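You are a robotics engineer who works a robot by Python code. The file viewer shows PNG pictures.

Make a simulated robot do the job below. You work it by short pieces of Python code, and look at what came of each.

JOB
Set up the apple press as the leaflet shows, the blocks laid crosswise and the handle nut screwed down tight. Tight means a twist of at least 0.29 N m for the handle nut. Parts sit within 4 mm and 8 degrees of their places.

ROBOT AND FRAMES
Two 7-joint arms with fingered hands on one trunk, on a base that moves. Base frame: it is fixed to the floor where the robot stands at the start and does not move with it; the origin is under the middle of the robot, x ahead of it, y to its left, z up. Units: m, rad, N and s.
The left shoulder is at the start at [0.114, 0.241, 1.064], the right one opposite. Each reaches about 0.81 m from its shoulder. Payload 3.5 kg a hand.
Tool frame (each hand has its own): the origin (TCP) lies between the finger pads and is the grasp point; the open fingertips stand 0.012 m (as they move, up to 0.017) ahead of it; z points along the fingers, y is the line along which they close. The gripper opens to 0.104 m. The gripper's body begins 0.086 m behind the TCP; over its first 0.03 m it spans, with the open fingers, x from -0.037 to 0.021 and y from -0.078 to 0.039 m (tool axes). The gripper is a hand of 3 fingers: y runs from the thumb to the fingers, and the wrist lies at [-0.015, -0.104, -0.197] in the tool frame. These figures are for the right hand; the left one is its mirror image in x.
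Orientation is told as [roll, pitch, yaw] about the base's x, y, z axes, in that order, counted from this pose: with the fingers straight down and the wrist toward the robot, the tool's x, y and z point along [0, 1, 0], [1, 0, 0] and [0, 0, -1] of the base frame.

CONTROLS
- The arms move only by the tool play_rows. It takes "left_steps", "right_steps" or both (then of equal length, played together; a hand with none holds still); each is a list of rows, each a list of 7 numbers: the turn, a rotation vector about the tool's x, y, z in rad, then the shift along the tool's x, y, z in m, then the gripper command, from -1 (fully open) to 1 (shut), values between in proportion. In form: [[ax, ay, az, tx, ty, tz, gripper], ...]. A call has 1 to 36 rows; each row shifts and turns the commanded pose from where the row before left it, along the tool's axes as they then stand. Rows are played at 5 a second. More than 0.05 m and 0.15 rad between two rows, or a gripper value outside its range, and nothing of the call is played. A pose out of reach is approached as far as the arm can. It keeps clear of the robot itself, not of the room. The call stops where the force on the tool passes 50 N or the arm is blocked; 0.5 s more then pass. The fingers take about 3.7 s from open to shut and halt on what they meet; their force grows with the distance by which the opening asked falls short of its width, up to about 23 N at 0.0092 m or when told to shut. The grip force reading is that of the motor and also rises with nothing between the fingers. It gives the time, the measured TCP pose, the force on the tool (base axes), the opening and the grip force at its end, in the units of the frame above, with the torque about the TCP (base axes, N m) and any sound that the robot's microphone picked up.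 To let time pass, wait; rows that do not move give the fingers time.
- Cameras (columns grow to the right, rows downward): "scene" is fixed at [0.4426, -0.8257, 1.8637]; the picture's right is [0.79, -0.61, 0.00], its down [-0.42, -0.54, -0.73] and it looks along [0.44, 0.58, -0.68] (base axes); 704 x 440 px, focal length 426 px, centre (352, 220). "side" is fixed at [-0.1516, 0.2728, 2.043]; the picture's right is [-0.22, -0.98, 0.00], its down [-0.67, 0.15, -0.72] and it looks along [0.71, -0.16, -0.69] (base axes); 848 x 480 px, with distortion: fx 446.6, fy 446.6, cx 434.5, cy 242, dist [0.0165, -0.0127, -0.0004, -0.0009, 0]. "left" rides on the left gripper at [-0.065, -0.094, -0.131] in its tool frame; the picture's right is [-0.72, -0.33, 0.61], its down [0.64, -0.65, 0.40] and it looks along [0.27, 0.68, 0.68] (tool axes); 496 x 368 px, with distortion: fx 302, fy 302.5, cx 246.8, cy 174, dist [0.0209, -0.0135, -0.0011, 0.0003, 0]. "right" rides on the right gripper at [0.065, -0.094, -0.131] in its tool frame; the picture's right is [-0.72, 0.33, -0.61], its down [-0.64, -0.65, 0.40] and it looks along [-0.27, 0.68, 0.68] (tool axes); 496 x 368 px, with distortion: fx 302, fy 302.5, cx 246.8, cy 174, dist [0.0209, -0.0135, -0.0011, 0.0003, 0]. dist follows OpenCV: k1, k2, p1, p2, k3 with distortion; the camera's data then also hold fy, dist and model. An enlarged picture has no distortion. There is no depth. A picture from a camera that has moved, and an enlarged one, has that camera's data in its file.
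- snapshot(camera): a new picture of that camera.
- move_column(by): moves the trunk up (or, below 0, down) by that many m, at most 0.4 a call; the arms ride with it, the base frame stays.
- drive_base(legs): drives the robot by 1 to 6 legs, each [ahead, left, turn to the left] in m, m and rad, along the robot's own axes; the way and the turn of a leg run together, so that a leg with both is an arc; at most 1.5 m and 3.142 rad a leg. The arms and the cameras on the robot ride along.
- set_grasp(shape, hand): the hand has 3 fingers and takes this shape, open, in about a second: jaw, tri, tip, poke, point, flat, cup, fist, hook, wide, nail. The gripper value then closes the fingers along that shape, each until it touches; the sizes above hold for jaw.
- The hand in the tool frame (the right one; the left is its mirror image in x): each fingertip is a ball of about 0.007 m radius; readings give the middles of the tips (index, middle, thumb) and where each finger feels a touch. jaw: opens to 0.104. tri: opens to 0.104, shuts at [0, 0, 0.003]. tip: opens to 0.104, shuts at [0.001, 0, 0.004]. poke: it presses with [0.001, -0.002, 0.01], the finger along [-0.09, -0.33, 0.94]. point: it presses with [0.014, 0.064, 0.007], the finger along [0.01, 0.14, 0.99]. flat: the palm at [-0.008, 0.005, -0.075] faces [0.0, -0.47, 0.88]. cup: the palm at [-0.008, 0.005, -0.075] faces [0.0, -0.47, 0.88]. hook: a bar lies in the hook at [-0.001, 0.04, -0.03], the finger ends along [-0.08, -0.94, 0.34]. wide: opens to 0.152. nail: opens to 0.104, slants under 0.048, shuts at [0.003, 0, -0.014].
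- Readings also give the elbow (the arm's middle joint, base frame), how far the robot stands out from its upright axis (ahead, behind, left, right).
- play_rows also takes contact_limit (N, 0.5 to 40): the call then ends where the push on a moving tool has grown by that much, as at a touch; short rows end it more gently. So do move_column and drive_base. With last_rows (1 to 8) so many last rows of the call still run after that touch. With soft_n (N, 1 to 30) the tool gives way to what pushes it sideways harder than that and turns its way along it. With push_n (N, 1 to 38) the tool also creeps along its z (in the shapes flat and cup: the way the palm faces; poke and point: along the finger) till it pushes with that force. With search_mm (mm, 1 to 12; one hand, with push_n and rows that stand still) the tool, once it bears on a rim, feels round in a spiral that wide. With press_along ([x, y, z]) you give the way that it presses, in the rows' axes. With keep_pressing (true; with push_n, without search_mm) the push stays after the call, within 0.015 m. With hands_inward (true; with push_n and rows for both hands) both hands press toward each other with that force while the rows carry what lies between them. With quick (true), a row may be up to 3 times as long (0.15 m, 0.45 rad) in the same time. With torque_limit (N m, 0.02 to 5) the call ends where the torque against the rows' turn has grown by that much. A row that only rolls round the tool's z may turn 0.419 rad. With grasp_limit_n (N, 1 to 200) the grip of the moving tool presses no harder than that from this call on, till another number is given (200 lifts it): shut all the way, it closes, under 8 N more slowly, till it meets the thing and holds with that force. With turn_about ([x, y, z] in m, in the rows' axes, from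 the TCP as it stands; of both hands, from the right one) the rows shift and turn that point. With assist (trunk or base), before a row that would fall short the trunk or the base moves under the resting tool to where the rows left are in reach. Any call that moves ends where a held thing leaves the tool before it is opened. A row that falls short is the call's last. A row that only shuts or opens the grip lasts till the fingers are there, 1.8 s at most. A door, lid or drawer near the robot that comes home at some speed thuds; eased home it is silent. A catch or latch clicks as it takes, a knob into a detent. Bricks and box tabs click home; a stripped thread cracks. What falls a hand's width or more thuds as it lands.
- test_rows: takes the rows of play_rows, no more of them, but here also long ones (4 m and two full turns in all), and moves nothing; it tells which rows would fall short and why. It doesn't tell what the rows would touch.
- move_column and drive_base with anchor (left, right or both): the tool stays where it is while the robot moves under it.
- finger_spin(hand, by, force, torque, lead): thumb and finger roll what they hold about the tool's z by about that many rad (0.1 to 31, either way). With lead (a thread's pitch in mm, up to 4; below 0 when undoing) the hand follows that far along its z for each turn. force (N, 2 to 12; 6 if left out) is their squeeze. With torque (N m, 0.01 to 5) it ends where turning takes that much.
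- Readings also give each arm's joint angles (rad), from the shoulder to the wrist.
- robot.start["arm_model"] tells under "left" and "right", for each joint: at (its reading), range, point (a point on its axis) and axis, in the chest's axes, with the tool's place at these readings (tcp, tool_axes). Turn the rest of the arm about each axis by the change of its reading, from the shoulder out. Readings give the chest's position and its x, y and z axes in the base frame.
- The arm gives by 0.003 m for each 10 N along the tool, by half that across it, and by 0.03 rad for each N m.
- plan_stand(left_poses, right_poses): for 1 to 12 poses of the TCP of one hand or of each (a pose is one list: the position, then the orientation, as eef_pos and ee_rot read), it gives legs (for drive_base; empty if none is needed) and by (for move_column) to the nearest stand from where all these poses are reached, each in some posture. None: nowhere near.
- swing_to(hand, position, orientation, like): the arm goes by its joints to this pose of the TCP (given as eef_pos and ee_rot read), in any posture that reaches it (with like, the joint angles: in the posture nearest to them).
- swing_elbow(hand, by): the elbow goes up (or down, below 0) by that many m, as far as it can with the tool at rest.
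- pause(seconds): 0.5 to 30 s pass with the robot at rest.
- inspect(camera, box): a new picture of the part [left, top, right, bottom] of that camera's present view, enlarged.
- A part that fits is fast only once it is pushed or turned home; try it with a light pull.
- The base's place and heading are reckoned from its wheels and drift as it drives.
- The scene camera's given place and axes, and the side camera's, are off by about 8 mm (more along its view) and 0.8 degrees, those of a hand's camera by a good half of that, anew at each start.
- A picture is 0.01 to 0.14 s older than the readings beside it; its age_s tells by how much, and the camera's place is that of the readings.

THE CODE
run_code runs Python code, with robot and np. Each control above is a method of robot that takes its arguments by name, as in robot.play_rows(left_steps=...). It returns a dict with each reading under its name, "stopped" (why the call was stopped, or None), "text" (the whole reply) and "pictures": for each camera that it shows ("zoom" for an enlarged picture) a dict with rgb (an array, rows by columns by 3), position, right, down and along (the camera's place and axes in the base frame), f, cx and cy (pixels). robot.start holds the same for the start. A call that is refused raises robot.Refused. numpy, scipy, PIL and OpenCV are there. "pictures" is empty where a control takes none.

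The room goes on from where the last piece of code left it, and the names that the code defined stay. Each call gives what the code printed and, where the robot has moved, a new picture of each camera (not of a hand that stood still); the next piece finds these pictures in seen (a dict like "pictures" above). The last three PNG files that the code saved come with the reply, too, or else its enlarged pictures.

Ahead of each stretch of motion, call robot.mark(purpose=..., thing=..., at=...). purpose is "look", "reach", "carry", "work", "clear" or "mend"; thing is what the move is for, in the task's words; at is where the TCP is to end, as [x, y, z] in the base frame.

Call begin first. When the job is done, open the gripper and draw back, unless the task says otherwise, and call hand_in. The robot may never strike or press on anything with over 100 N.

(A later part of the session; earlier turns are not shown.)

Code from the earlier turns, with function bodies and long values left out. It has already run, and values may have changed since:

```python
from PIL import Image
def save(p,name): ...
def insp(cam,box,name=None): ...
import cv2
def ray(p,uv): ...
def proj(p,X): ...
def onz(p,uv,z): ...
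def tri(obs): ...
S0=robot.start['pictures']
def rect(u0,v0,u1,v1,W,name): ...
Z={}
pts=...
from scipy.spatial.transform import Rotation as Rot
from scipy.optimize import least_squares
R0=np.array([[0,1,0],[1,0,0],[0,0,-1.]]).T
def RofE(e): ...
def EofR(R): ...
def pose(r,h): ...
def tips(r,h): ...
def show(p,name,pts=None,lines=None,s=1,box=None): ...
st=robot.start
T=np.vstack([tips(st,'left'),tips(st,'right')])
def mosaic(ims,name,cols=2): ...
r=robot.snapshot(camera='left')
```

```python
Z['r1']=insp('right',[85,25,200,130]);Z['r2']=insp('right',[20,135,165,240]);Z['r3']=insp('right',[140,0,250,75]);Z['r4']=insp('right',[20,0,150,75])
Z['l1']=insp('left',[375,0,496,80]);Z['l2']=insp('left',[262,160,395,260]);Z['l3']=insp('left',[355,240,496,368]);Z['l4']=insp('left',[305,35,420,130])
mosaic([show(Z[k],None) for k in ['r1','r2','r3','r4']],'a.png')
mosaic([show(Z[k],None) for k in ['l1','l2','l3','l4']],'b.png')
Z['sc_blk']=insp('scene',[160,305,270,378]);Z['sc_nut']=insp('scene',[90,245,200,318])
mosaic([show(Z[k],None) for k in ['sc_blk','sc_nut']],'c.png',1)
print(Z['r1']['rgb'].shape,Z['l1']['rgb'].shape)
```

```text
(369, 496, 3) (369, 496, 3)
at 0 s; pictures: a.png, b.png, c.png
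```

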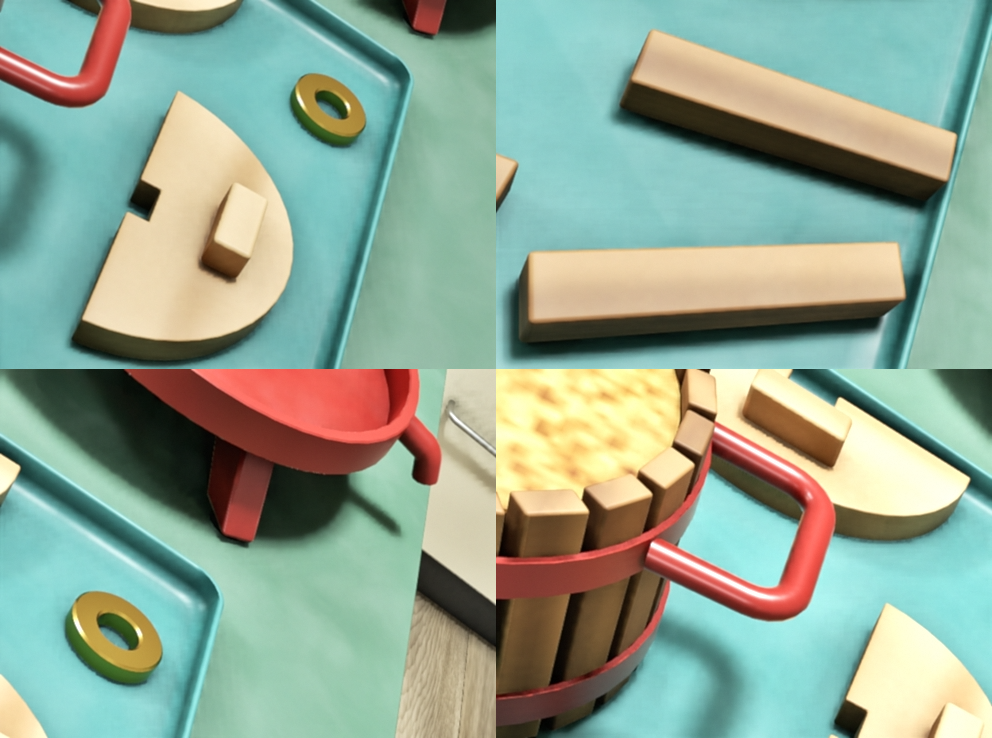

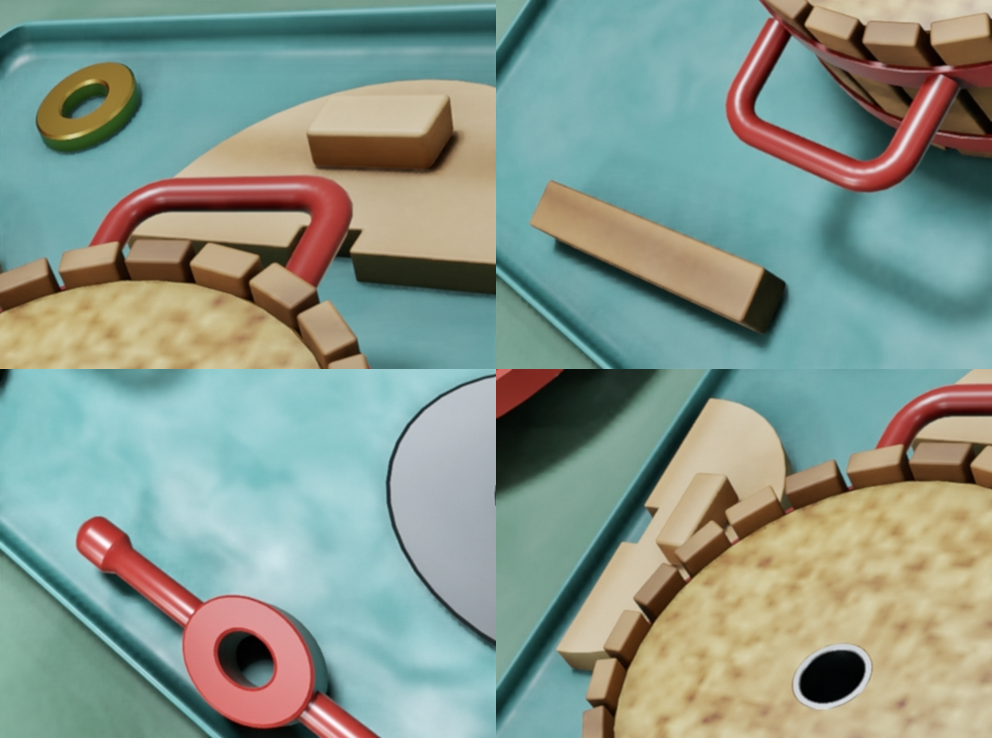

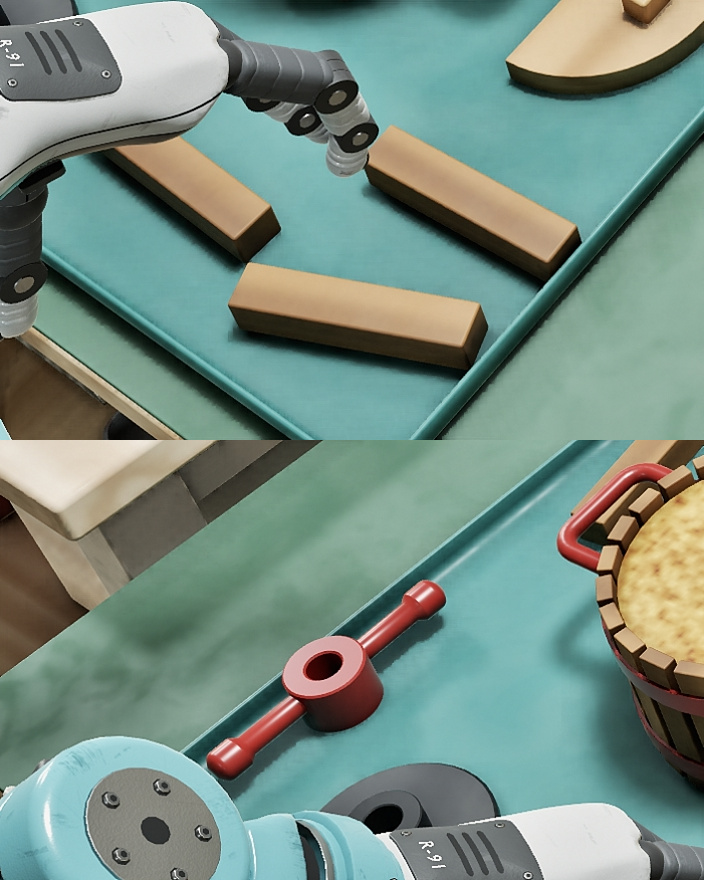

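```python
def camof(k):
    return {'sc':'scene','sd':'side'}.get(k[:2]) or {'l':'left','r':'right'}[k[0]]
EP={k:0 for k in Z}   # epoch of each picture (base stand)
OBS=[]   # (point name, pic key, uv, sigma_m)
def add(n,*v,s=0.0005):
    for k,uv in v: OBS.append((n,k,uv,s))
add('rodtop',('sc_base',(332,34)),('sd_base',(412.5,37)))
add('rodbot',('sc_base',(342.5,259)),('sd_base',(414.5,287)),('l_base',(189,62)),s=0.001)
add('hole',('sc_bas',(343,187)),('sd_bas',(360,258.5)),('l4',(336.5,307.5)))
add('washer',('sc_half',(497,206.5)),('sd_bas',(499.5,48)),('l1',(86,101)),('r1',(331,105)),('r3',(117.5,261)))
add('hA1',('sc_half',(281,26)),('sd_bas',(230,127)),('l4',(61,281)))
add('hA2',('sc_half',(467,109)),('sd_bas',(397,32)),('l4',(214,29)),('r4',(474,109)))
add('hB1',('sc_half',(341,220)),('r1',(178.5,91.5)),('r4',(391.5,234)))
add('hB2',('sc_half',(176.5,396)),('sd_bas',(601.5,289)),('r1',(82,320)))
add('kA',('sc_half',(330,91)),('sd_bas',(349,102.5)),s=0.0008)
add('kB',('sc_half',(314,318)),('sd_bas',(584.5,170)),('r1',(241,219)),('l1',(379,115)),s=0.0008)
add('b1a',('sd_blk',(512,116)),('r2',(154,29)),('sc_blk',(391,125)))
add('b1b',('sd_blk',(619,43)),('r2',(460,133)),('sc_blk',(577,226)))
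add('b1c',('sd_blk',(638,62)),('r2',(453,183)),('sc_blk',(545,264)))
add('b1d',('sd_blk',(530,137)),('r2',(133,80)))
add('b2a',('sd_blk',(581,208)),('r2',(33,252)),('sc_blk',(249,263)))
add('b2b',('sd_blk',(654,99)),('r2',(402,242)),('sc_blk',(481,303)))
add('b2c',('sd_blk',(678,112)),('r2',(409,298)),('sc_blk',(464,349)))
add('b2d',('sd_blk',(605,223)),('r2',(32,323)),('sc_blk',(228,305)))
add('b3a',('sd_blk',(420,260)));add('b3d',('sd_blk',(437,283)))
add('b3b',('sd_blk',(547,189)),('sc_blk',(272,205)));add('b3c',('sd_blk',(564,211)),('sc_blk',(236,240)))
add('b4a',('l2',(54,181)),('sc_bas',(304,25)));add('b4b',('l2',(34,223)),('sc_bas',(274,15)))
add('b4c',('l2',(247,321)),('sd_bas',(110,461)));add('b4d',('l2',(268,267)),('sd_bas',(136,439)))
add('nut',('sd_blk',(165.5,360)),('sc_nut',(323.5,226)),('l3',(247,290)))
add('nutk1',('sd_blk',(121,295)),('sc_nut',(425,159)),('l3',(102,174)),s=0.0015)
add('nutk2',('sd_blk',(212.5,442)),('sc_nut',(229,319)),s=0.0015)
add('spout',('sc_base',(494,340)),('sd_base',(581,227)),('r3',(425,109)),s=0.002)
KNOWN={}  # name -> (reported position, epoch)
for n,X in zip(['li0','lm0','lt0','ri0','rm0','rt0'],T): KNOWN[n]=(X,0)
add('lt0',('sc_lh',(173,380)),('sd_lh',(378,385)),s=0.002);add('li0',('sc_lh',(457,276)),s=0.002)
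add('rt0',('sc_rh',(186,393)),('sd_rh',(402,391)),s=0.002);add('rm0',('sc_rh',(535,228)),('sd_rh',(313,171)),s=0.002);add('ri0',('sd_rh',(278,175)),s=0.002)
Z['l0']=S0['left'];Z['r0']=S0['right'];EP['l0']=EP['r0']=0
add('lt0',('l0',(297,346)),s=0.002);add('lm0',('l0',(212,180)),s=0.002);add('rt0',('r0',(193,343)),s=0.002);add('rm0',('r0',(275.5,179)),s=0.002)
SAMEZ=[['hA1','hA2','hB1','hB2'],['kA','kB'],['b%d%s'%(i,c) for i in (1,2,3,4) for c in 'abcd'],['nutk1','nutk2']]
SAMEXY=[['rodtop','rodbot']]
CAMS=['scene','side','left','right']
CAL={c:np.zeros(6) for c in CAMS}; DR={0:np.zeros(3)}; PT={}
PIV=np.array([0.85,0,0])
def Rz(a): return Rot.from_euler('z',a).as_matrix()
def toW(X,e,dr=None):
    d=(dr or DR)[e]; return (np.asarray(X)-PIV)@Rz(d[2]).T+PIV+[d[0],d[1],0]
def toB(X,e):
    d=DR[e]; return (np.asarray(X)-PIV-[d[0],d[1],0])@Rz(d[2])+PIV
def fixp(p,c,e,cal=None,dr=None):
    x=(cal or CAL)[c]; q=dict(p)
    M=np.array([p['right'],p['down'],p['along']],float).T
    pos=np.array(p['position'])+M@x[3:]; M=M@Rot.from_rotvec(x[:3]).as_matrix()
    if c in('left','right'):
        pos=toW(pos,e,dr); M=Rz((dr or DR)[e][2])@M
    q['position']=pos;q['right'],q['down'],q['along']=M.T; return q
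def C(k): return fixp(Z[k],camof(k),EP.get(k,0))
def BA(verbose=True):
    names=sorted({o[0] for o in OBS if o[0] not in KNOWN}); eps=[e for e in DR if e>0]
    for n in names:
        if n not in PT:
            ob=[(C(k),uv) for m,k,uv,s in OBS if m==n]
            PT[n]=tri(ob)[0] if len(ob)>1 else onz(ob[0][0],ob[0][1],0.81)
    keys=sorted({o[1] for o in OBS})
    loc=[]
    for n,k,uv,s in OBS:
        M=np.array([Z[k]['right'],Z[k]['down'],Z[k]['along']],float).T
        d=np.linalg.solve(M,ray(Z[k],uv)[1]); loc.append(d[:2]/d[2])
    def unp(x):
        cal={c:x[6*i:6*i+6] for i,c in enumerate(CAMS)}; dr={0:np.zeros(3)}; o=24
        for e in eps: dr[e]=x[o:o+3]; o+=3
        return cal,dr,{n:x[o+3*i:o+3*i+3] for i,n in enumerate(names)}
    def res(x):
        cal,dr,P=unp(x); out=[]
        cp={k:fixp(Z[k],camof(k),EP.get(k,0),cal,dr) for k in keys}
        for (n,k,uv,s),l in zip(OBS,loc):
            X=toW(*KNOWN[n],dr) if n in KNOWN else P[n]; p=cp[k]; d=X-p['position']; z=d@p['along']
            out+=[(d@p['right']-l[0]*z)/s,(d@p['down']-l[1]*z)/s]
        for c in CAMS:
            f=1 if c in('scene','side') else 0.55
            out+=list(cal[c][:3]/(0.009*f))+list(cal[c][3:]/(np.array([0.005,0.005,0.009])*f))
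        for e in eps: out+=list(dr[e]/[0.05,0.05,0.05])
        for g in SAMEZ:
            z=np.array([P[n][2] for n in g]); out+=list((z-z.mean())/0.0002)
        for g in SAMEXY:
            z=np.array([P[n][:2] for n in g]); out+=list(((z-z.mean(0))/0.0002).ravel())
        return np.array(out)
    x0=np.concatenate([CAL[c] for c in CAMS]+[DR[e] for e in eps]+[PT[n] for n in names])
    so=least_squares(res,x0,loss='soft_l1',f_scale=2,x_scale=0.001)
    cal,dr,P=unp(so.x); CAL.update(cal);DR.update(dr);PT.update(P)
    sd=np.sqrt(np.diag(np.linalg.pinv(so.jac.T@so.jac))); global SD; SD=unp(sd)
    r=so.fun[:2*len(OBS)].reshape(-1,2)
    if verbose:
        for c in CAMS: print(c,CAL[c])
        print(DR,SD[1],'rms',np.sqrt((r**2).mean()))
        for o,e in zip(OBS,r):
            if np.linalg.norm(e)>2.2: print('big',o,e)
BA()
for n in PT: print(n,PT[n],SD[2][n])
```

```text
scene [-0.0096 -0.005  -0.0009 -0.0061 -0.0053  0.0033]
side [-0.0028 -0.002  -0.0041  0.004  -0.0049 -0.0067]
left [ 0.0002  0.0032  0.0031  0.0007 -0.0017 -0.001 ]
right [ 0.0005  0.0013 -0.      0.0022 -0.0005 -0.0037]
{0: array([0., 0., 0.])} {0: array([0., 0., 0.])} rms 0.5884184557571069
big ('b2d', 'sd_blk', (605, 223), 0.0005) [ 3.4915 -0.1932]
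b1a [ 0.5474 -0.0676  0.8229] [0.0011 0.0009 0.0017]
b1b [ 0.5915 -0.1675  0.8229] [0.0012 0.0009 0.0017]
b1c [ 0.5718 -0.1764  0.8229] [0.0012 0.0009 0.0017]
b1d [ 0.5282 -0.0757  0.8229] [0.0011 0.0009 0.0017]
b2a [ 0.4663 -0.0944  0.8228] [0.0009 0.0009 0.0017]
b2b [ 0.5396 -0.176   0.8229] [0.0011 0.0009 0.0017]
b2c [ 0.5244 -0.1902  0.8228] [0.0011 0.0009 0.0017]
b2d [ 0.4508 -0.1082  0.8228] [0.0009 0.0009 0.0017]
b3a [0.452  0.0297 0.8229] [0.001  0.001  0.0017]
b3b [ 0.4857 -0.0742  0.8229] [0.001  0.0009 0.0017]
b3c [ 0.4661 -0.0808  0.8229] [0.0009 0.0009 0.0017]
b3d [0.433  0.0228 0.8229] [0.001  0.001  0.0017]
b4a [0.6569 0.289  0.8228] [0.0016 0.0016 0.0017]
b4b [0.646  0.3069 0.8229] [0.0016 0.0017 0.0017]
b4c [0.553  0.2492 0.8229] [0.0013 0.0014 0.0017]
b4d [0.5644 0.232  0.8228] [0.0013 0.0013 0.0017]
hA1 [0.7777 0.1375 0.8169] [0.0018 0.0013 0.0018]
hA2 [0.8327 0.0124 0.8169] [0.0019 0.0012 0.0018]
hB1 [ 0.7335 -0.0144  0.8169] [0.0016 0.0011 0.0018]
hB2 [ 0.607  -0.0638  0.8169] [0.0012 0.0009 0.0018]
hole [0.61   0.0889 0.8934] [0.0012 0.001  0.0016]
kA [0.7699 0.0598 0.8326] [0.0018 0.0013 0.0019]
kB [ 0.6847 -0.0752  0.8326] [0.0015 0.001  0.0018]
nut [0.4145 0.2167 0.8327] [0.0011 0.0012 0.0019]
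nutk1 [0.4707 0.2384 0.8233] [0.0014 0.0016 0.0024]
nutk2 [0.3585 0.196  0.8233] [0.0014 0.0017 0.0024]
rodbot [1.0019 0.0342 0.8425] [0.0023 0.0014 0.0021]
rodtop [1.0019 0.0341 1.0518] [0.0023 0.0014 0.0016]
spout [ 1.0458 -0.0885  0.8292] [0.0036 0.0019 0.0031]
washer [ 0.8104 -0.0543  0.809 ] [0.0019 0.0011 0.0019]
at 0 s; pictures: none, as the robot has not moved
```

```python
def P3(*v): return tri([(C(k),uv) for k,uv in v])
def PZ(k,uv,z): return onz(C(k),uv,z)
def hz(k,uv,xy):
    o,d=ray(C(k),uv); t=((np.array(xy[:2])-o[:2])@d[:2])/(d[:2]@d[:2]); return o+t*d
print('tray floor',hz('sc_blk',(471,369),PT['b2c']),hz('r2',(29,343),PT['b2d']),hz('r1',(72,342),PT['hB2']),hz('l2',(269,334),PT['b4c']))
print('knobB',[PZ('r1',u,.8326) for u in [(231,182),(269,194),(251,259),(211,243)]])
print('notchB',[PZ('r1',u,.8169) for u in [(140,179),(161,190),(150,222),(127,211)]])
print('washer',[np.linalg.norm(PZ('sc_half',u,.809)-PT['washer']) for u in [(464,206),(530,206),(480,206),(513,206)]])
print('nut',[np.linalg.norm(PZ('sd_blk',u,.8327)-PT['nut']) for u in [(136,360),(195,360),(151.5,360),(179.5,360)]])
print('hole',[np.linalg.norm(PZ('sd_bas',u,.8934)-PT['hole']) for u in [(344,258.5),(376,258.5),(241,258.5),(480,258.5)]])
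print('handle R',P3(('sc_bas',(425,296)),('r4',(155,186))),P3(('sc_bas',(513,278)),('r4',(307,188)),('l1',(238,195)),('sd_bas',(497,178))))
print('handle L',P3(('l2',(448,85)),('sd_bas',(290,381))))
print('plate',P3(('sd_blk',(325,340)),('sc_nut',(384,381))))
def circ(c,r,n=48): a=np.linspace(0,2*np.pi,n+1); return np.array(c)+r*np.c_[np.cos(a),np.sin(a),0*a]
# floor map
for n,(k,uv,z) in dict(ib_foot1=('side',(548,260),0),ib_foot2=('side',(668,303),0),ib_foot3=('side',(640,322),0),ib_foot4=('side',(563,252),0),shelf=('side',(521,224),0),wall1=('side',(560,205),0),wall2=('side',(760,355),0),cab1=('side',(434,189),0),cab2=('side',(175,284),0),
   tab1=('side',(411,198),.8),tab2=('side',(257,256),.8),tab3=('scene',(246,419),.8),tab4=('scene',(74,294),.8),tab1b=('scene',(423,192),.8),ibtip=('side',(788,234),.85),ibc=('side',(553,127),.85),ibm=('side',(680,207),.85)).items():
    print(n,onz(fixp(S0[k],k,0),uv,z))
```

```text
tray floor [ 0.524  -0.1902  0.8038] [ 0.4514 -0.1099  0.8016] [ 0.6072 -0.0642  0.801 ] [0.5528 0.2496 0.8035]
knobB [array([ 0.6973, -0.061 ,  0.8326]), array([ 0.7072, -0.074 ,  0.8326]), array([ 0.6717, -0.089 ,  0.8326]), array([ 0.6639, -0.0746,  0.8326])]
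notchB [array([ 0.6792, -0.0351,  0.8169]), array([ 0.6822, -0.0431,  0.8169]), array([ 0.665 , -0.0506,  0.8169]), array([ 0.6615, -0.0422,  0.8169])]
washer [np.float64(0.018827886887269094), np.float64(0.018756538547601016), np.float64(0.009747825906062943), np.float64(0.009112050772696105)]
nut [np.float64(0.019817077033948863), np.float64(0.019539713295119176), np.float64(0.009479497992543396), np.float64(0.00920140496384367)]
hole [np.float64(0.009205098672748942), np.float64(0.009502739093725775), np.float64(0.06937271012696197), np.float64(0.0702678095983351)]
handle R (array([0.6153, 0.0081, 0.8789]), [0.00017308644132149985, 0.00017308644132139209]) (array([ 0.6573, -0.01  ,  0.8795]), [0.0011281167117247008, 0.00214130614672683, 0.0010197759346664273, 0.0024427745789896895])
handle L (array([0.5516, 0.143 , 0.8743]), [0.0004764470580479693, 0.0004764470580478542])
plate (array([0.4076, 0.1089, 0.8277]), [6.032688577372388e-05, 6.032688577372806e-05])
ib_foot1 [ 1.6174 -0.8638  0.    ]
ib_foot2 [ 1.1449 -1.407   0.    ]
ib_foot3 [ 1.0579 -1.1762  0.    ]
ib_foot4 [ 1.664  -0.9871  0.    ]
shelf [ 1.9813 -0.8174  0.    ]
wall1 [ 2.1176 -1.1669  0.    ]
wall2 [ 0.7332 -1.6768  0.    ]
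cab1 [ 2.4998 -0.3141  0.    ]
cab2 [1.9093 1.4068 0.    ]
tab1 [1.4215 0.029  0.8   ]
tab2 [1.1898 0.6808 0.8   ]
tab3 [ 0.4848 -0.3299  0.8   ]
tab4 [0.2376 0.3283 0.8   ]
tab1b [1.4284 0.0276 0.8   ]
ibtip [ 0.8143 -1.3761  0.85  ]
ibc [ 1.794  -0.8048  0.85  ]
ibm [ 1.0552 -1.0605  0.85  ]
at 0 s; pictures: none, as the robot has not moved
```

```python
from scipy.ndimage import map_coordinates, gaussian_filter
def seg(a,b,n=10,t0=0.08): return np.array(a)+np.linspace(t0,1-t0,n)[:,None]*(np.array(b)-np.array(a))
def cyl(a,b,r,cam,n=10):
    a=np.array(a,float);b=np.array(b,float);nn=np.cross(b-a,(a+b)/2-cam);nn/=np.linalg.norm(nn)
    return [seg(a+r*nn,b+r*nn,n),seg(a-r*nn,b-r*nn,n)]
def efit(model,x0,pics,sig,ws=(0.004,0.003,0.002,0.0015,0.001),thr=6):
    x0=np.array(x0,float);x=x0.copy();sig=np.array(sig,float)
    ims=[gaussian_filter(np.asarray(p['rgb']).astype(float),(0.8,0.8,0)) for p in pics]
    for w in ws:
        data=[]
        for i,(p,im) in enumerate(zip(pics,ims)):
            Ls=model(x,p,i); X=np.vstack(Ls); q=proj(p,X)
            t=np.vstack([np.gradient(proj(p,L),axis=0) for L in Ls]); t/=np.linalg.norm(t,axis=1)[:,None]+1e-9; n=np.c_[-t[:,1],t[:,0]]
            sc=p['f']/np.mean((X-p['position'])@p['along']); W=max(w*sc,1.5); s=np.arange(-W-0.5,W+0.51,0.25)
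            G=q[:,None,:]+s[None,:,None]*n[:,None,:]
            v=np.stack([map_coordinates(im[...,c],[G[...,1],G[...,0]],order=1,mode='nearest') for c in range(3)],-1)
            g=np.linalg.norm(v[:,4:]-v[:,:-4],axis=-1); ss=s[2:-2]
            j=(g*np.exp(-0.5*(ss/W/1.2)**2)).argmax(1); gm=g[np.arange(len(j)),j]
            ok=(gm>thr)&(j>0)&(j<len(ss)-1)&(q[:,0]>2)&(q[:,1]>2)&(q[:,0]<im.shape[1]-3)&(q[:,1]<im.shape[0]-3)
            data.append((q+ss[j][:,None]*n,n,ok,sc))
        def res(y):
            out=[(y-x0)/sig]
            for i,(p,(tq,n,ok,sc)) in enumerate(zip(pics,data)):
                out.append((((proj(p,np.vstack(model(y,p,i)))-tq)*n).sum(1)/sc/0.0004)[ok])
            return np.concatenate(out)
        so=least_squares(res,x,loss='cauchy',f_scale=max(1,w/0.0012),x_scale=sig); x=so.x
    r=so.fun[len(x):]
    print('n',len(r),'inl',np.mean(abs(r)<1.2).round(2),'sd',np.sqrt(np.diag(np.linalg.pinv(so.jac.T@so.jac))))
    return x
def ov(model,x,pics,name,cols=2,s=1): mosaic([show(p,None,lines=model(x,p,i),s=s) for i,p in enumerate(pics)],name,cols)
def m_bas(x,p,i):
    cx,cy,zt,yaw,hr,hw,hz_,tr=x; R=Rz(yaw); c=np.array([cx,cy,0]); out=[circ([cx,cy,zt],0.0093,24)]
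    for s in (1,-1):
        f=lambda a,b: c+R@[s*a,b,hz_]
        out+=cyl(f(hr,-hw+.012),f(hr,hw-.012),tr,p['position'])+cyl(f(.082,hw),f(hr-.012,hw),tr,p['position'],6)+cyl(f(.082,-hw),f(hr-.012,-hw),tr,p['position'],6)
    return out
pics=[C(k) for k in ['sc_bas','sd_bas','l1','l2','r4','l4']]
xb=efit(m_bas,[.61,.0889,.8934,np.radians(-64.5),.11,.03,.878,.005],pics,[.002,.002,.002,.05,.005,.005,.005,.002]);print(xb,np.degrees(xb[3]))
ov(m_bas,xb,pics,'a.png')
def m_base(x,p,i):
    cx,cy,zr,ro,ri,rr,yaw,zs=x; d=np.array([np.cos(yaw),np.sin(yaw),0]);c=np.array([cx,cy,zs])
    return [circ([cx,cy,zr],ro),circ([cx,cy,zr],ri)]+cyl([cx,cy,.85],[cx,cy,1.04],rr,p['position'],30)+cyl(c+d*.112,c+d*.125,.0065,p['position'],8)
pics=[C(k) for k in ['sc_base','sd_base','l_base','r3']]
xp=efit(m_base,[1.0019,.0341,.861,.104,.098,.008,np.radians(-70),.843],pics,[.002,.002,.005,.005,.005,.002,.05,.005]);print(xp,np.degrees(xp[6]))
ov(m_base,xp,pics,'b.png')
```

```text
n 358 inl 0.91 sd [0.0001 0.     0.0001 0.0005 0.0001 0.0001 0.0001 0.    ]
[ 0.6101  0.0891  0.8938 -1.1186  0.1119  0.0298  0.8789  0.0048] -64.09376108955162
n 425 inl 0.91 sd [0.0001 0.     0.0001 0.0001 0.0001 0.     0.0037 0.0004]
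[ 1.0014  0.0347  0.8588  0.1057  0.0998  0.0079 -1.2068  0.8415] -69.14588138152195
at 0 s; pictures: a.png, b.png
```

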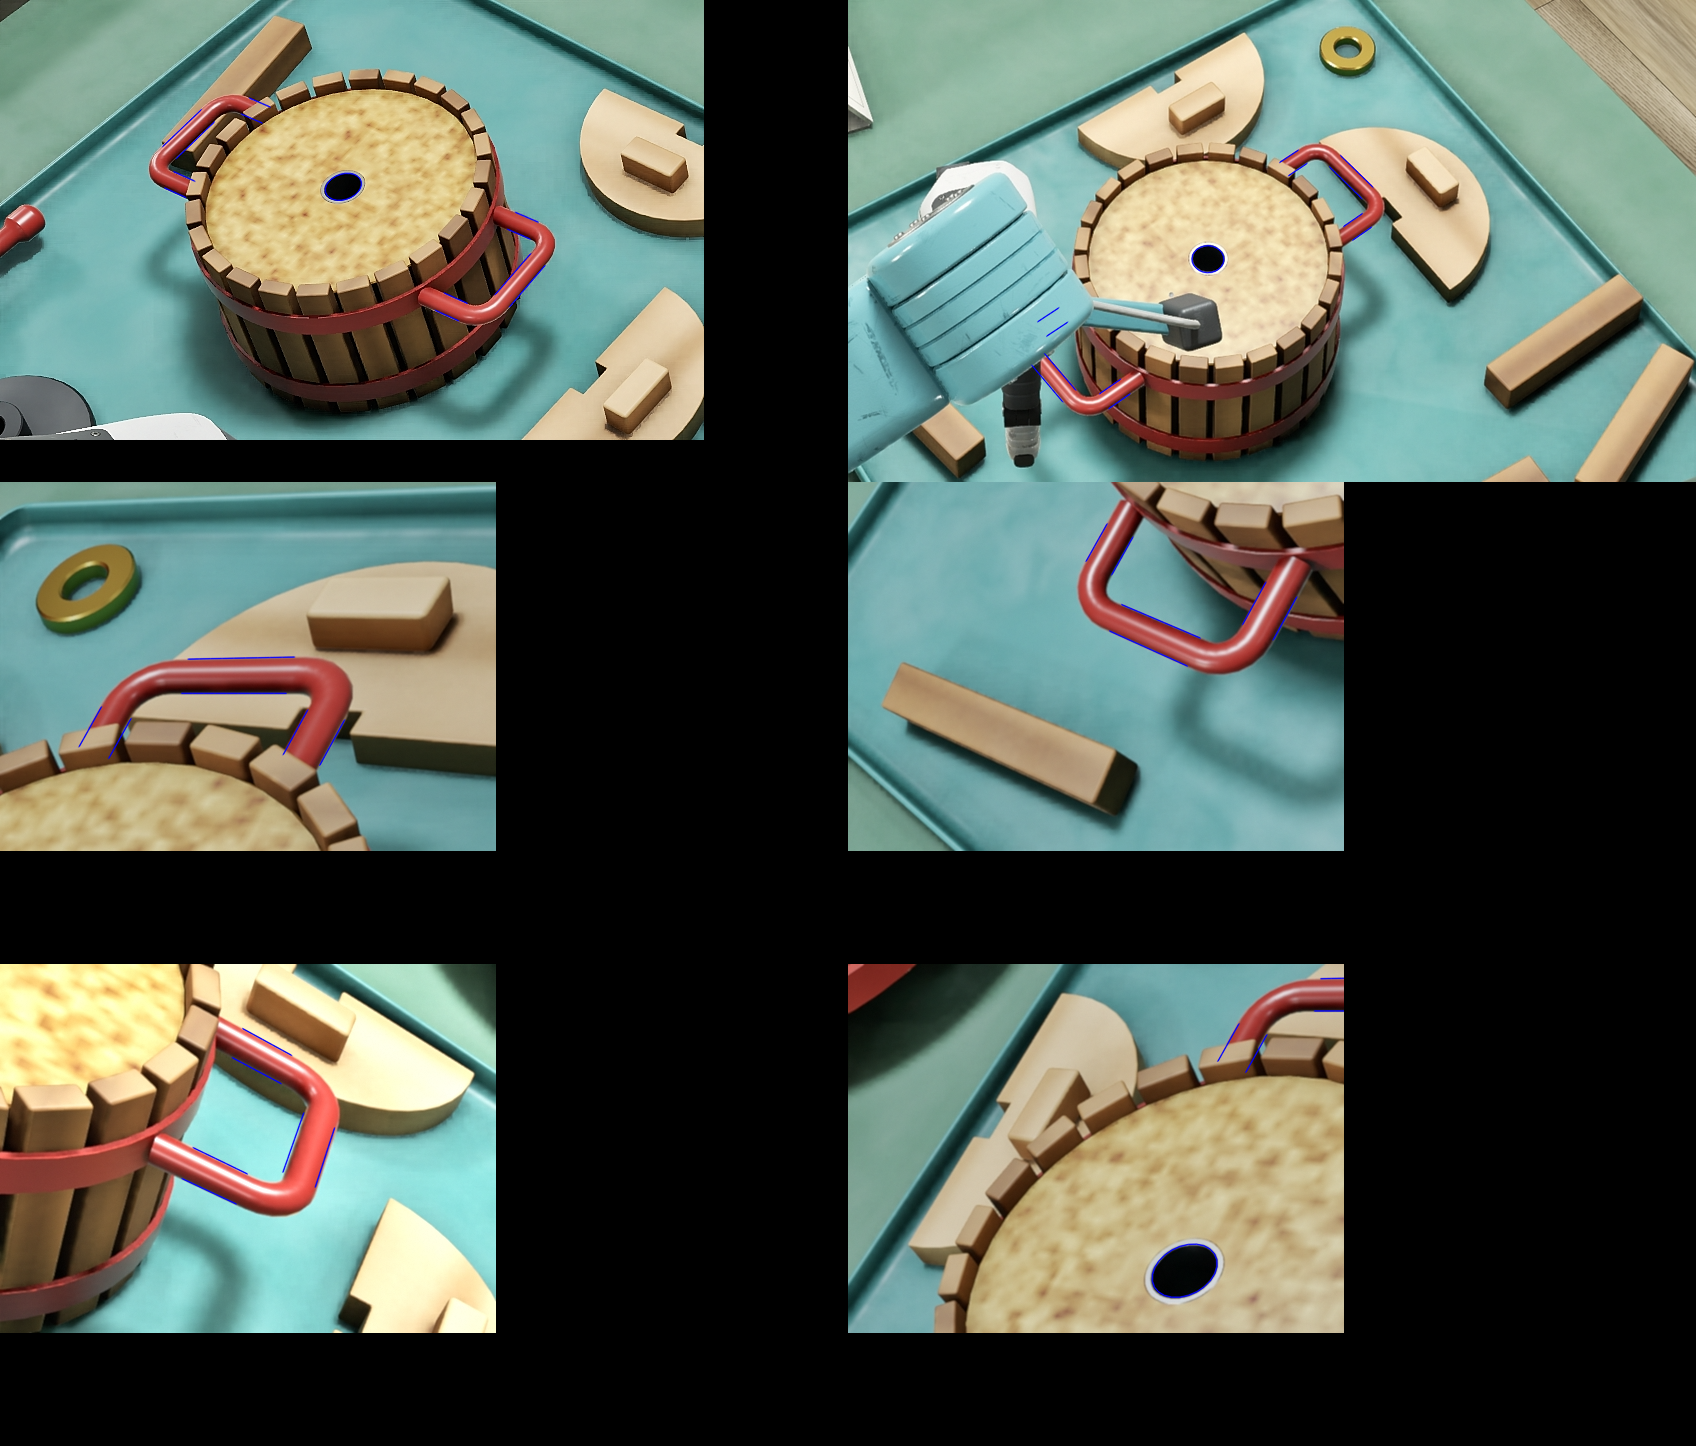

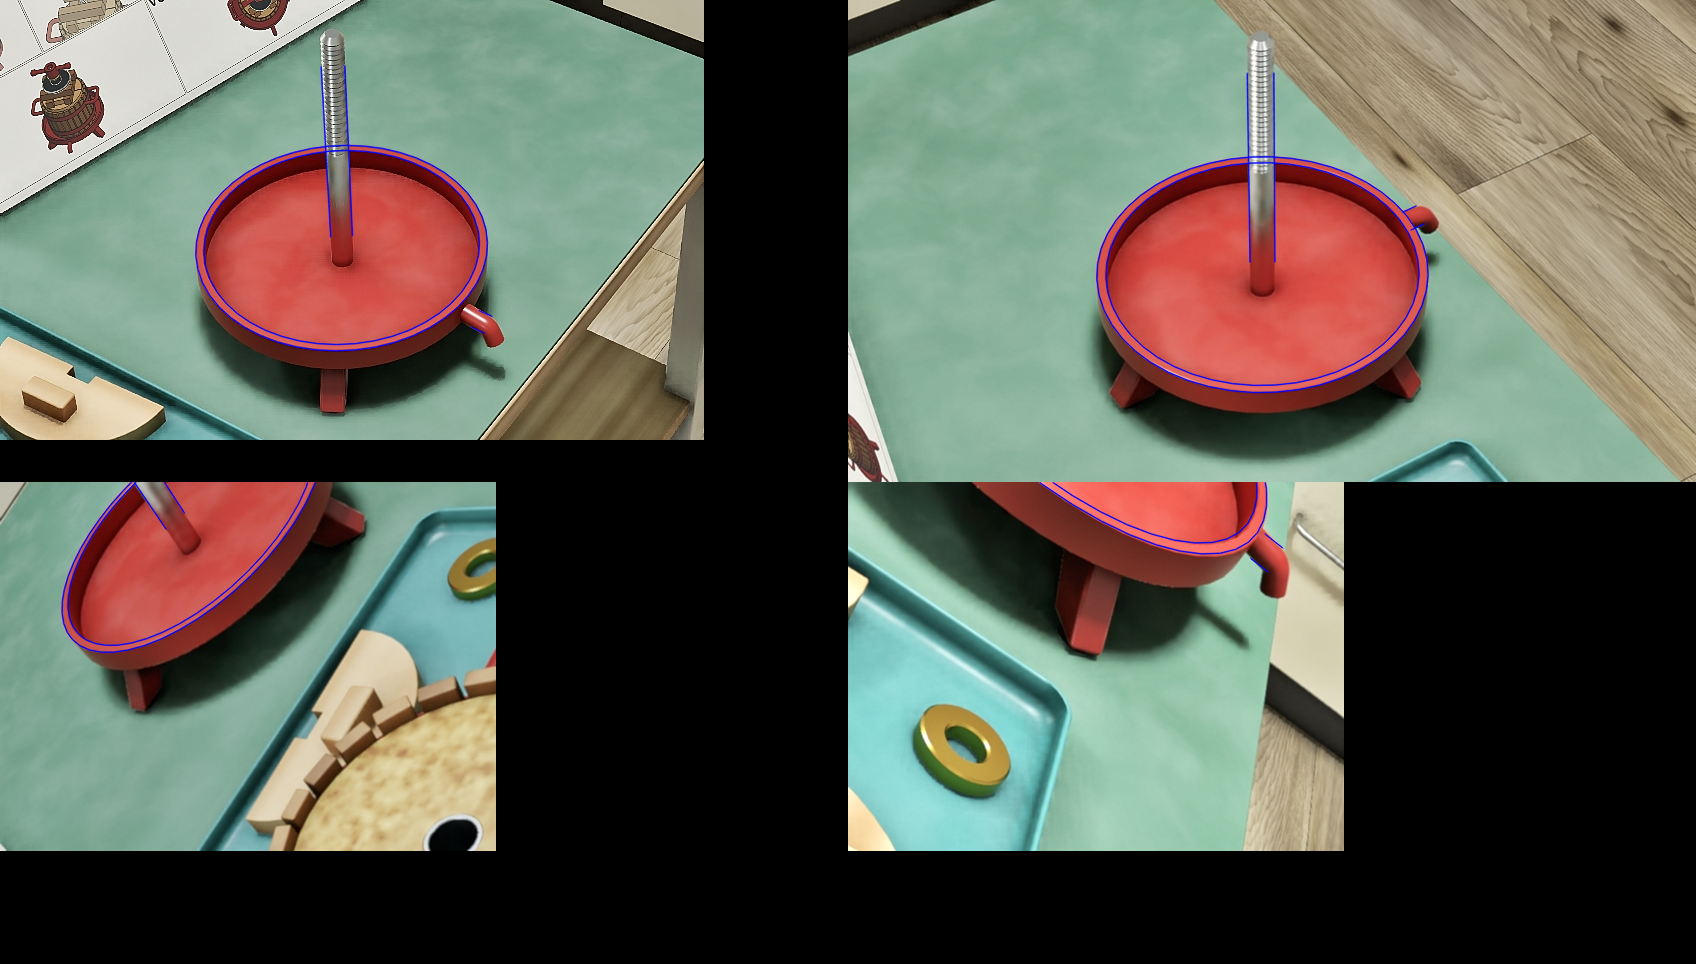

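```python
ST=robot.start
def rowto(p0,Ra,p1,Rb,g): return list(Rot.from_matrix(Ra.T@Rb).as_rotvec())+list(Ra.T@(np.array(p1)-p0))+[g]
p,R=pose(ST,'left')
for x in (0.75,0.8,0.85,0.9,0.95,1.0):
    r=robot.test_rows(left_steps=[rowto(p,R,[x,0.24,0.82],R0,-1)])
    print(x,r['text'])
print({k:v for k,v in r.items() if k!='text'})
A=np.radians(110.8)
r=robot.plan_stand(left_poses=[[1.0,.035,1.08,0,0,A],[1.0,.035,.95,0,0,A],[.4145,.2167,.82,0,0,A]]);print(r)
r=robot.plan_stand(left_poses=[[1.0,.035,1.08,0,0,0],[1.0,.035,.95,0,0,0]]);print(r)
insp('scene',[0,250,260,440],'a.png');insp('side',[380,380,680,480],'b.png');
```

```text
0.75 every row is in reach
left fingertips at the last pose, as now bent (base frame): [[0.807, 0.234, 0.816], [0.808, 0.251, 0.815], [0.69, 0.24, 0.817]]
0.8 every row is in reach
left fingertips at the last pose, as now bent (base frame): [[0.857, 0.234, 0.816], [0.858, 0.251, 0.815], [0.74, 0.24, 0.817]]
0.85 left hand would fall short: row 1 (row 1: the arm is stretched; short by 0.061 m and 0.0 rad; the last pose is in reach with the trunk moved by -0.15 m; with assist the robot looks for a place from which the rows are in reach)
left fingertips at the last pose, as now bent (base frame): [[0.907, 0.234, 0.816], [0.908, 0.251, 0.815], [0.79, 0.24, 0.817]]
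0.9 left hand would fall short: row 1 (row 1: the arm is stretched; short by 0.116 m and 0.0 rad; no clear posture reaches the last pose from here; it does with the base 0.1 m ahead and 0.0 to the left and the trunk moved by -0.15; with assist the robot looks for a place from which the rows are in reach)
left fingertips at the last pose, as now bent (base frame): [[0.957, 0.234, 0.816], [0.958, 0.251, 0.815], [0.84, 0.24, 0.817]]
0.95 left hand would fall short: row 1 (row 1: the arm is stretched; short by 0.169 m and 0.0 rad; no clear posture reaches the last pose from here; it does with the base 0.2 m ahead and 0.0 to the left; with assist the robot looks for a place from which the rows are in reach)
left fingertips at the last pose, as now bent (base frame): [[1.007, 0.234, 0.816], [1.008, 0.251, 0.815], [0.89, 0.24, 0.817]]
1.0 left hand would fall short: row 1 (row 1: the arm is stretched; short by 0.223 m and 0.0 rad; no clear posture reaches the last pose from here; it does with the base 0.2 m ahead and 0.0 to the left and the trunk moved by -0.15; with assist the robot looks for a place from which the rows are in reach)
left fingertips at the last pose, as now bent (base frame): [[1.057, 0.234, 0.816], [1.058, 0.251, 0.815], [0.94, 0.24, 0.817]]
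{'stopped': None, 'left hand would fall short': 'row 1 (row 1: the arm is stretched; short by 0.223 m and 0.0 rad; no clear posture reaches the last pose from here; it does with the base 0.2 m ahead and 0.0 to the left and the trunk moved by -0.15; with assist the robot looks for a place from which the rows are in reach)', 'left fingertips at the last pose, as now bent (base frame)': [[1.057, 0.234, 0.816], [1.058, 0.251, 0.815], [0.94, 0.24, 0.817]], 'pictures': {}}
{'stopped': None, 'text': 'legs: [[0.675, -0.525, 0.0], [0.0, 0.0, 0.262]]\nby: 0.0', 'legs': [[0.675, -0.525, 0.0], [0.0, 0.0, 0.262]], 'by': 0.0, 'pictures': {}}
{'stopped': None, 'text': 'legs: [[0.675, -0.525, 0.0]]\nby: 0.0', 'legs': [[0.675, -0.525, 0.0]], 'by': 0.0, 'pictures': {}}
at 0 s; pictures: scene, side, a.png, b.png
```

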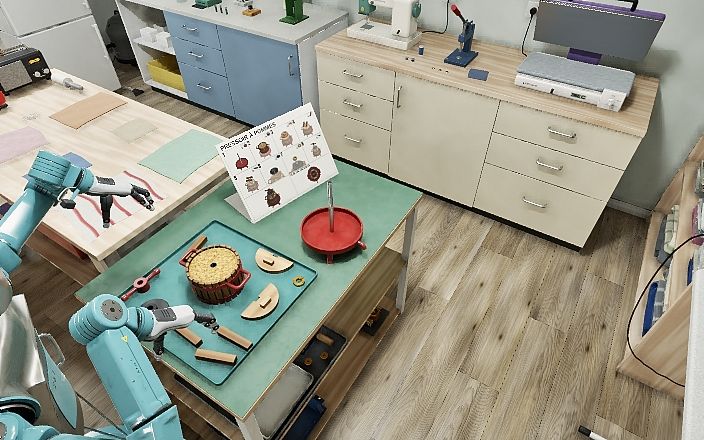

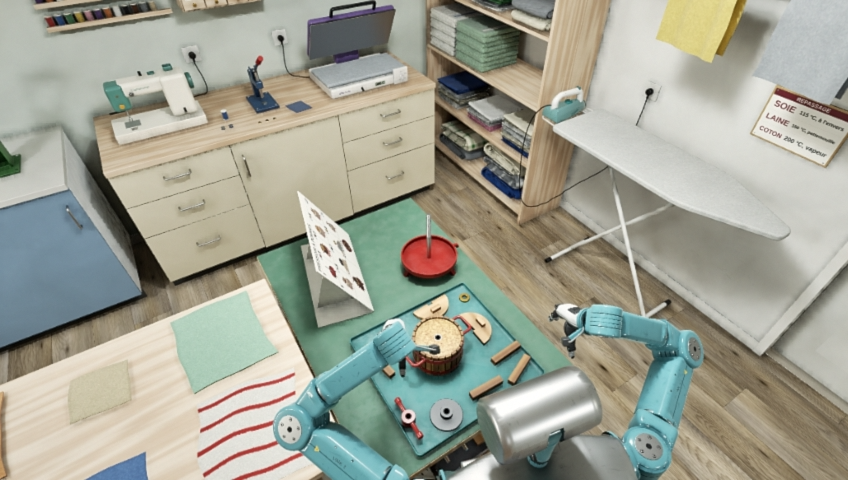

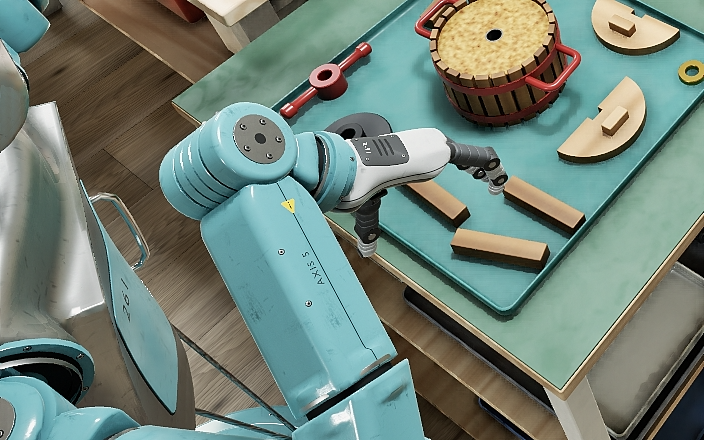

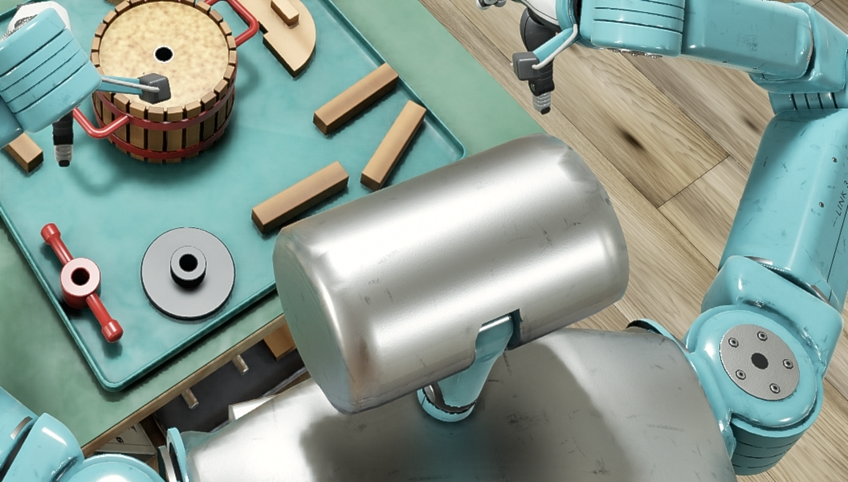

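```python
def toolplane(k,uv,r,h,x):
    p,R=pose(r,h);o,d=ray(C(k),uv);o=R.T@(o-p);d=R.T@d;return o+d*(x-o[0])/d[0]
for n,uv,x in [('MCP',(412,130),-.011),('PIP',(525,163),-.021),('DIP',(548,207),-.02),('tip',(535,228),-.011),('tIP',(199,359),-.01),('ttip',(186,393),0),('tMP',(188,288),0)]:
    print(n,toolplane('sc_rh',uv,ST,'right',x))
for n,uv,x in [('MCP',(328,168),-.012),('PIP',(400,234),-.02),('DIP',(436,265),-.016),('tip',(457,276),-.006),('tIP',(173,352),-.01),('ttip',(173,380),0),('tMP',(168,280),0),('tbase',(170,190),0)]:
    print(n,toolplane('sc_lh',uv,ST,'left',x))
# ---- motion helpers
from scipy.interpolate import PchipInterpolator
CMD={h:[*pose(ST,h),-1.0] for h in('left','right')}
def gw(w,full=0.104): return float(np.clip(1-2*w/full,-1,1))
def RT(yaw,roll=0,pitch=0):
    "degrees; roll>0 leans the wrist to the hand's right, pitch>0 leans it ahead"
    return Rz(np.radians(yaw))@Rot.from_euler('y',pitch,degrees=True).as_matrix()@Rot.from_euler('x',roll,degrees=True).as_matrix()@R0
def dense(h,wps):
    W=[CMD[h]]+[list(w) for w in wps]
    P=np.array([w[0] for w in W],float);G=np.array([w[2] for w in W]);Q=Rot.from_matrix([w[1] for w in W]).as_quat()
    for i in range(1,len(Q)):
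        if Q[i]@Q[i-1]<0:Q[i]*=-1
    return P,Q,G
def mkrows(way,v=0.035,w=0.12,nmin=2):
    D={h:dense(h,x) for h,x in way.items()}
    d=np.max([np.maximum(np.linalg.norm(np.diff(P,axis=0),axis=1)/v,(Rot.from_quat(Q[:-1]).inv()*Rot.from_quat(Q[1:])).magnitude()/w) for P,Q,G in D.values()],0)+1e-3
    s=np.r_[0,np.cumsum(d)]; F={h:PchipInterpolator(s,np.c_[P,Q,G]) for h,(P,Q,G) in D.items()}
    ss=np.linspace(0,s[-1],400); e=0
    for f in F.values():
        Y=f(ss);q=Rot.from_quat(Y[:,3:7]); e=np.maximum(e,np.maximum(np.linalg.norm(np.diff(Y[:,:3],axis=0),axis=1)/v,(q[:-1].inv()*q[1:]).magnitude()/w))
    a=np.r_[0,np.cumsum(e+1e-9)]; n=max(nmin,int(np.ceil(a[-1]+1.8)))
    sp=np.array([min(1,0.4+0.35*i,0.3+0.35*(n-1-i)) for i in range(n)]); t=np.interp(np.cumsum(sp)/sp.sum()*a[-1],a,ss)
    out={};ab={}
    for h,f in F.items():
        p,R,_=CMD[h];rows=[];ab[h]=[]
        for y in f(t):
            R2=Rot.from_quat(y[3:7]).as_matrix();g=float(np.clip(y[7],-1,1));rows.append([float(z) for z in rowto(p,R,y[:3],R2,g)]);p,R=y[:3],R2;ab[h].append([p,R,g])
        out[h+'_steps']=rows
    return out,ab
def brief(r,hs=('left','right')):
    print('t',r.get('t'),'stopped',r['stopped'],{k:v for k,v in r.items() if k not in robot.start})
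    for h in hs:
        print(h,r[h+'_eef_pos'],np.degrees(r[h+'_ee_rot']).round(1),'err',((np.array(r[h+'_eef_pos'])-CMD[h][0])*1000).round(1),'F',r[h+'_contact_force'],'T',r[h+'_ft_torque'],'w',r[h+'_grip_width'],'gf',r[h+'_gripper_force'],'\n   q',r[h+'_joint angles'],'elb',r[h+'_elbow'],'tips',r[h+'_fingertips'])
    print('base',r['robot x, y, heading'],'chest',r['chest position'],r['chest axes'][0])
def play(rows,ab,quiet=False,**kw):
    global ST
    n=len(next(iter(rows.values())))
    for i in range(0,n,36):
        r=robot.play_rows(**{k:x[i:i+36] for k,x in rows.items()},**kw);ST=r
        for h in ab: CMD[h]=list(ab[h][min(n,i+36)-1])
        if r['stopped']: break
    if not quiet or r['stopped']: brief(r,list(ab))
    if r['stopped'] or 'push_n' in kw or 'soft_n' in kw:
        for h in ab: CMD[h][:2]=pose(r,h)
    return r
def go(v=0.035,w=0.12,nmin=2,quiet=False,left=None,right=None,**kw):
    way={h:x for h,x in(('left',left),('right',right)) if x}
    return play(*mkrows(way,v,w,nmin),quiet=quiet,**kw)
def test(v=0.035,w=0.12,left=None,right=None):
    way={h:x for h,x in(('left',left),('right',right)) if x}
    while True:
        rows,ab=mkrows(way,v,w); n=len(next(iter(rows.values())))
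        if n<=36: break
        v*=1.1;w*=1.1
    t=robot.test_rows(**rows)['text'];print(n,'rows:',t);return 'every row is in reach' in t
def sync(r):
    global ST
    ST=r
    for h in CMD: CMD[h][:2]=pose(r,h)
cb=np.array([xb[0],xb[1],xb[6]]);yb=np.degrees(xb[3])+90;eh=np.array([np.cos(xb[3]),np.sin(xb[3]),0]);UP=np.array([0,0,1.])
RL=RT(yb,-12);RR=RT(yb,12)
gL=cb-eh*.0895+RL[:,2]*0.004;gR=cb+eh*.0895+RR[:,2]*.004
print(gL,gR,'wrists',gL+RL@[.015,-.104,-.197],gR+RR@[-.015,-.104,-.197])
test(left=[(gL+UP*.06,RL,gw(.095)),(gL,RL,gw(.095))],right=[(gR+UP*.06,RR,gw(.095)),(gR,RR,gw(.095))])
print(gL+np.array(ST['left_fingertips'])@RL.T)
```

```text
MCP [-0.011   0.0365 -0.0777]
PIP [-0.021   0.0636 -0.0454]
DIP [-0.02    0.0652 -0.0154]
tip [-0.011   0.0597  0.0042]
tIP [-0.01   -0.0503 -0.0239]
ttip [ 0.     -0.0595  0.0026]
tMP [ 0.     -0.0431 -0.047 ]
MCP [-0.012   0.0304 -0.0761]
PIP [-0.02    0.0443 -0.0378]
DIP [-0.016   0.0525 -0.0127]
tip [-0.006   0.0592  0.0047]
tIP [-0.01   -0.053  -0.0177]
ttip [ 0.     -0.0585  0.0032]
tMP [ 0.     -0.0419 -0.0449]
tbase [ 0.     -0.0255 -0.0852]
[0.5714 0.1688 0.875 ] [0.6488 0.0093 0.875 ] wrists [0.4535 0.1734 1.0645] [ 0.5796 -0.0862  1.0645]
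14 rows: every row is in reach
left fingertips at the last pose, as now bent (base frame): [[0.626, 0.188, 0.873], [0.619, 0.204, 0.869], [0.518, 0.143, 0.873]]
right fingertips at the last pose, as now bent (base frame): [[0.698, 0.041, 0.874], [0.706, 0.026, 0.87], [0.595, -0.016, 0.874]]
[[0.6262 0.1884 0.873 ]
 [0.6202 0.2031 0.8691]
 [0.5183 0.1426 0.8729]]
at 0 s; pictures: scene, side
```

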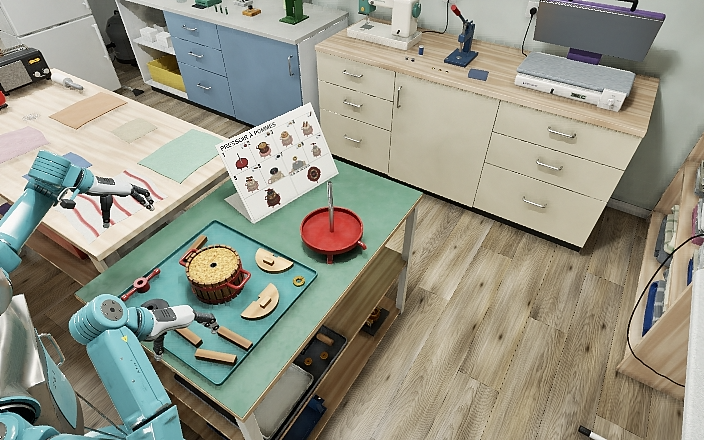

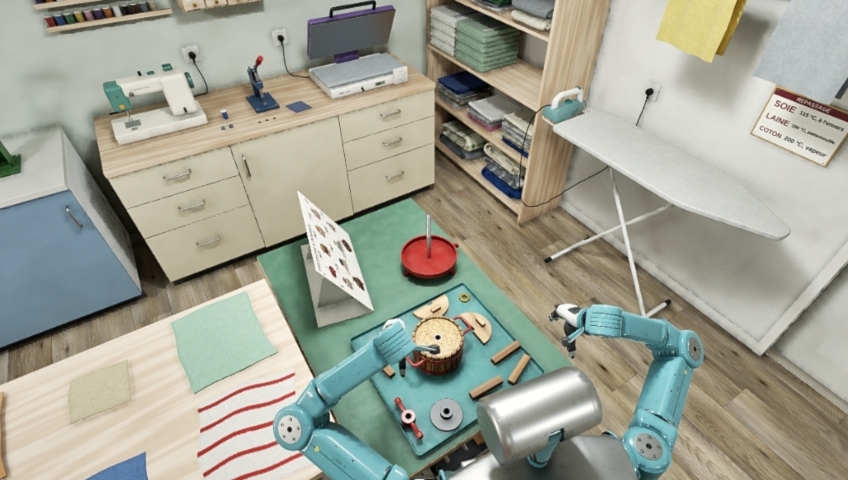

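```python
robot.mark(purpose='reach',thing='basket',at=[float(x) for x in gL])
r=go(left=[(gL+UP*.11+[-.02,.01,0],RT(yb-5,-10),gw(.097)),(gL+UP*.045,RL,gw(.095))],right=[(gR+UP*.115+[-.03,-.035,0],RT(yb-5,10),gw(.097)),(gR+UP*.045,RR,gw(.095))])
EPOCH=0
def cur(c):
    return robot.snapshot(camera=c)['pictures'][c]
def look(key,X,half=0.06):
    "enlarged picture round the world point X"
    c=camof(key);p=fixp(cur(c),c,EPOCH);q=proj(p,X);s=half*p['f']/((np.array(X)-p['position'])@p['along'])
    H,W=p['rgb'].shape[:2]; s=max(s,H/14)
    box=[int(max(0,q[0]-s)),int(max(0,q[1]-s)),int(min(W,q[0]+s)),int(min(H,q[1]+s))]
    Z[key]=insp(c,box);EP[key]=EPOCH;return C(key)
def full(key):
    Z[key]=cur(camof(key));EP[key]=EPOCH;return C(key)
pics=[full('l_p1'),full('r_p1'),look('sc_p1',cb+UP*.03,.11),look('sd_p1',cb+UP*.03,.11)]
T1=np.vstack([tips(ST,'left'),tips(ST,'right')])
mosaic([show(p,None,T1,m_bas(xb,p,0),s=2) for p in pics[:2]],'a.png')
mosaic([show(p,None,T1,m_bas(xb,p,0)) for p in pics[2:]],'b.png')
```

```text
t 2.9 stopped None {"left joints allow a turn about the tool's z of": [4.189, -2.094], "right joints allow a turn about the tool's z of": [1.571, -1.047]}
left [0.5729, 0.1687, 0.9205] [-11.8  -0.1  26. ] err [ 1.5 -0.1  0.5] F [0.0, 0.1, 1.0] T [0.0, 0.03, 0.0] w 0.0934 gf 0.0 
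   q [1.796, 0.761, -1.368, 2.053, 0.953, -1.646, 1.73] elb [0.3513, 0.425, 1.0602] tips [[-0.0057, 0.0536, 0.0043], [0.0112, 0.0552, 0.0043], [0.0002, -0.0565, 0.0033]]
right [0.6477, 0.0114, 0.9205] [11.6  0.1 26. ] err [-1.1  2.1  0.5] F [-0.7, 0.1, -0.1] T [-0.02, 0.01, 0.01] w 0.0937 gf 0.2 
   q [1.721, 0.278, -1.227, 1.328, 1.194, -1.201, 0.63] elb [0.4087, -0.2985, 1.042] tips [[0.0056, 0.0534, 0.0038], [-0.0111, 0.0541, 0.0035], [-0.0002, -0.0549, 0.0034]]
base [-0.0003, -0.0005, -0.001] chest [0.0948, 0.0008, 1.0708] [0.9653, 0.0, -0.2612]
at 3 s; pictures: scene, right, left, side, a.png, b.png
```

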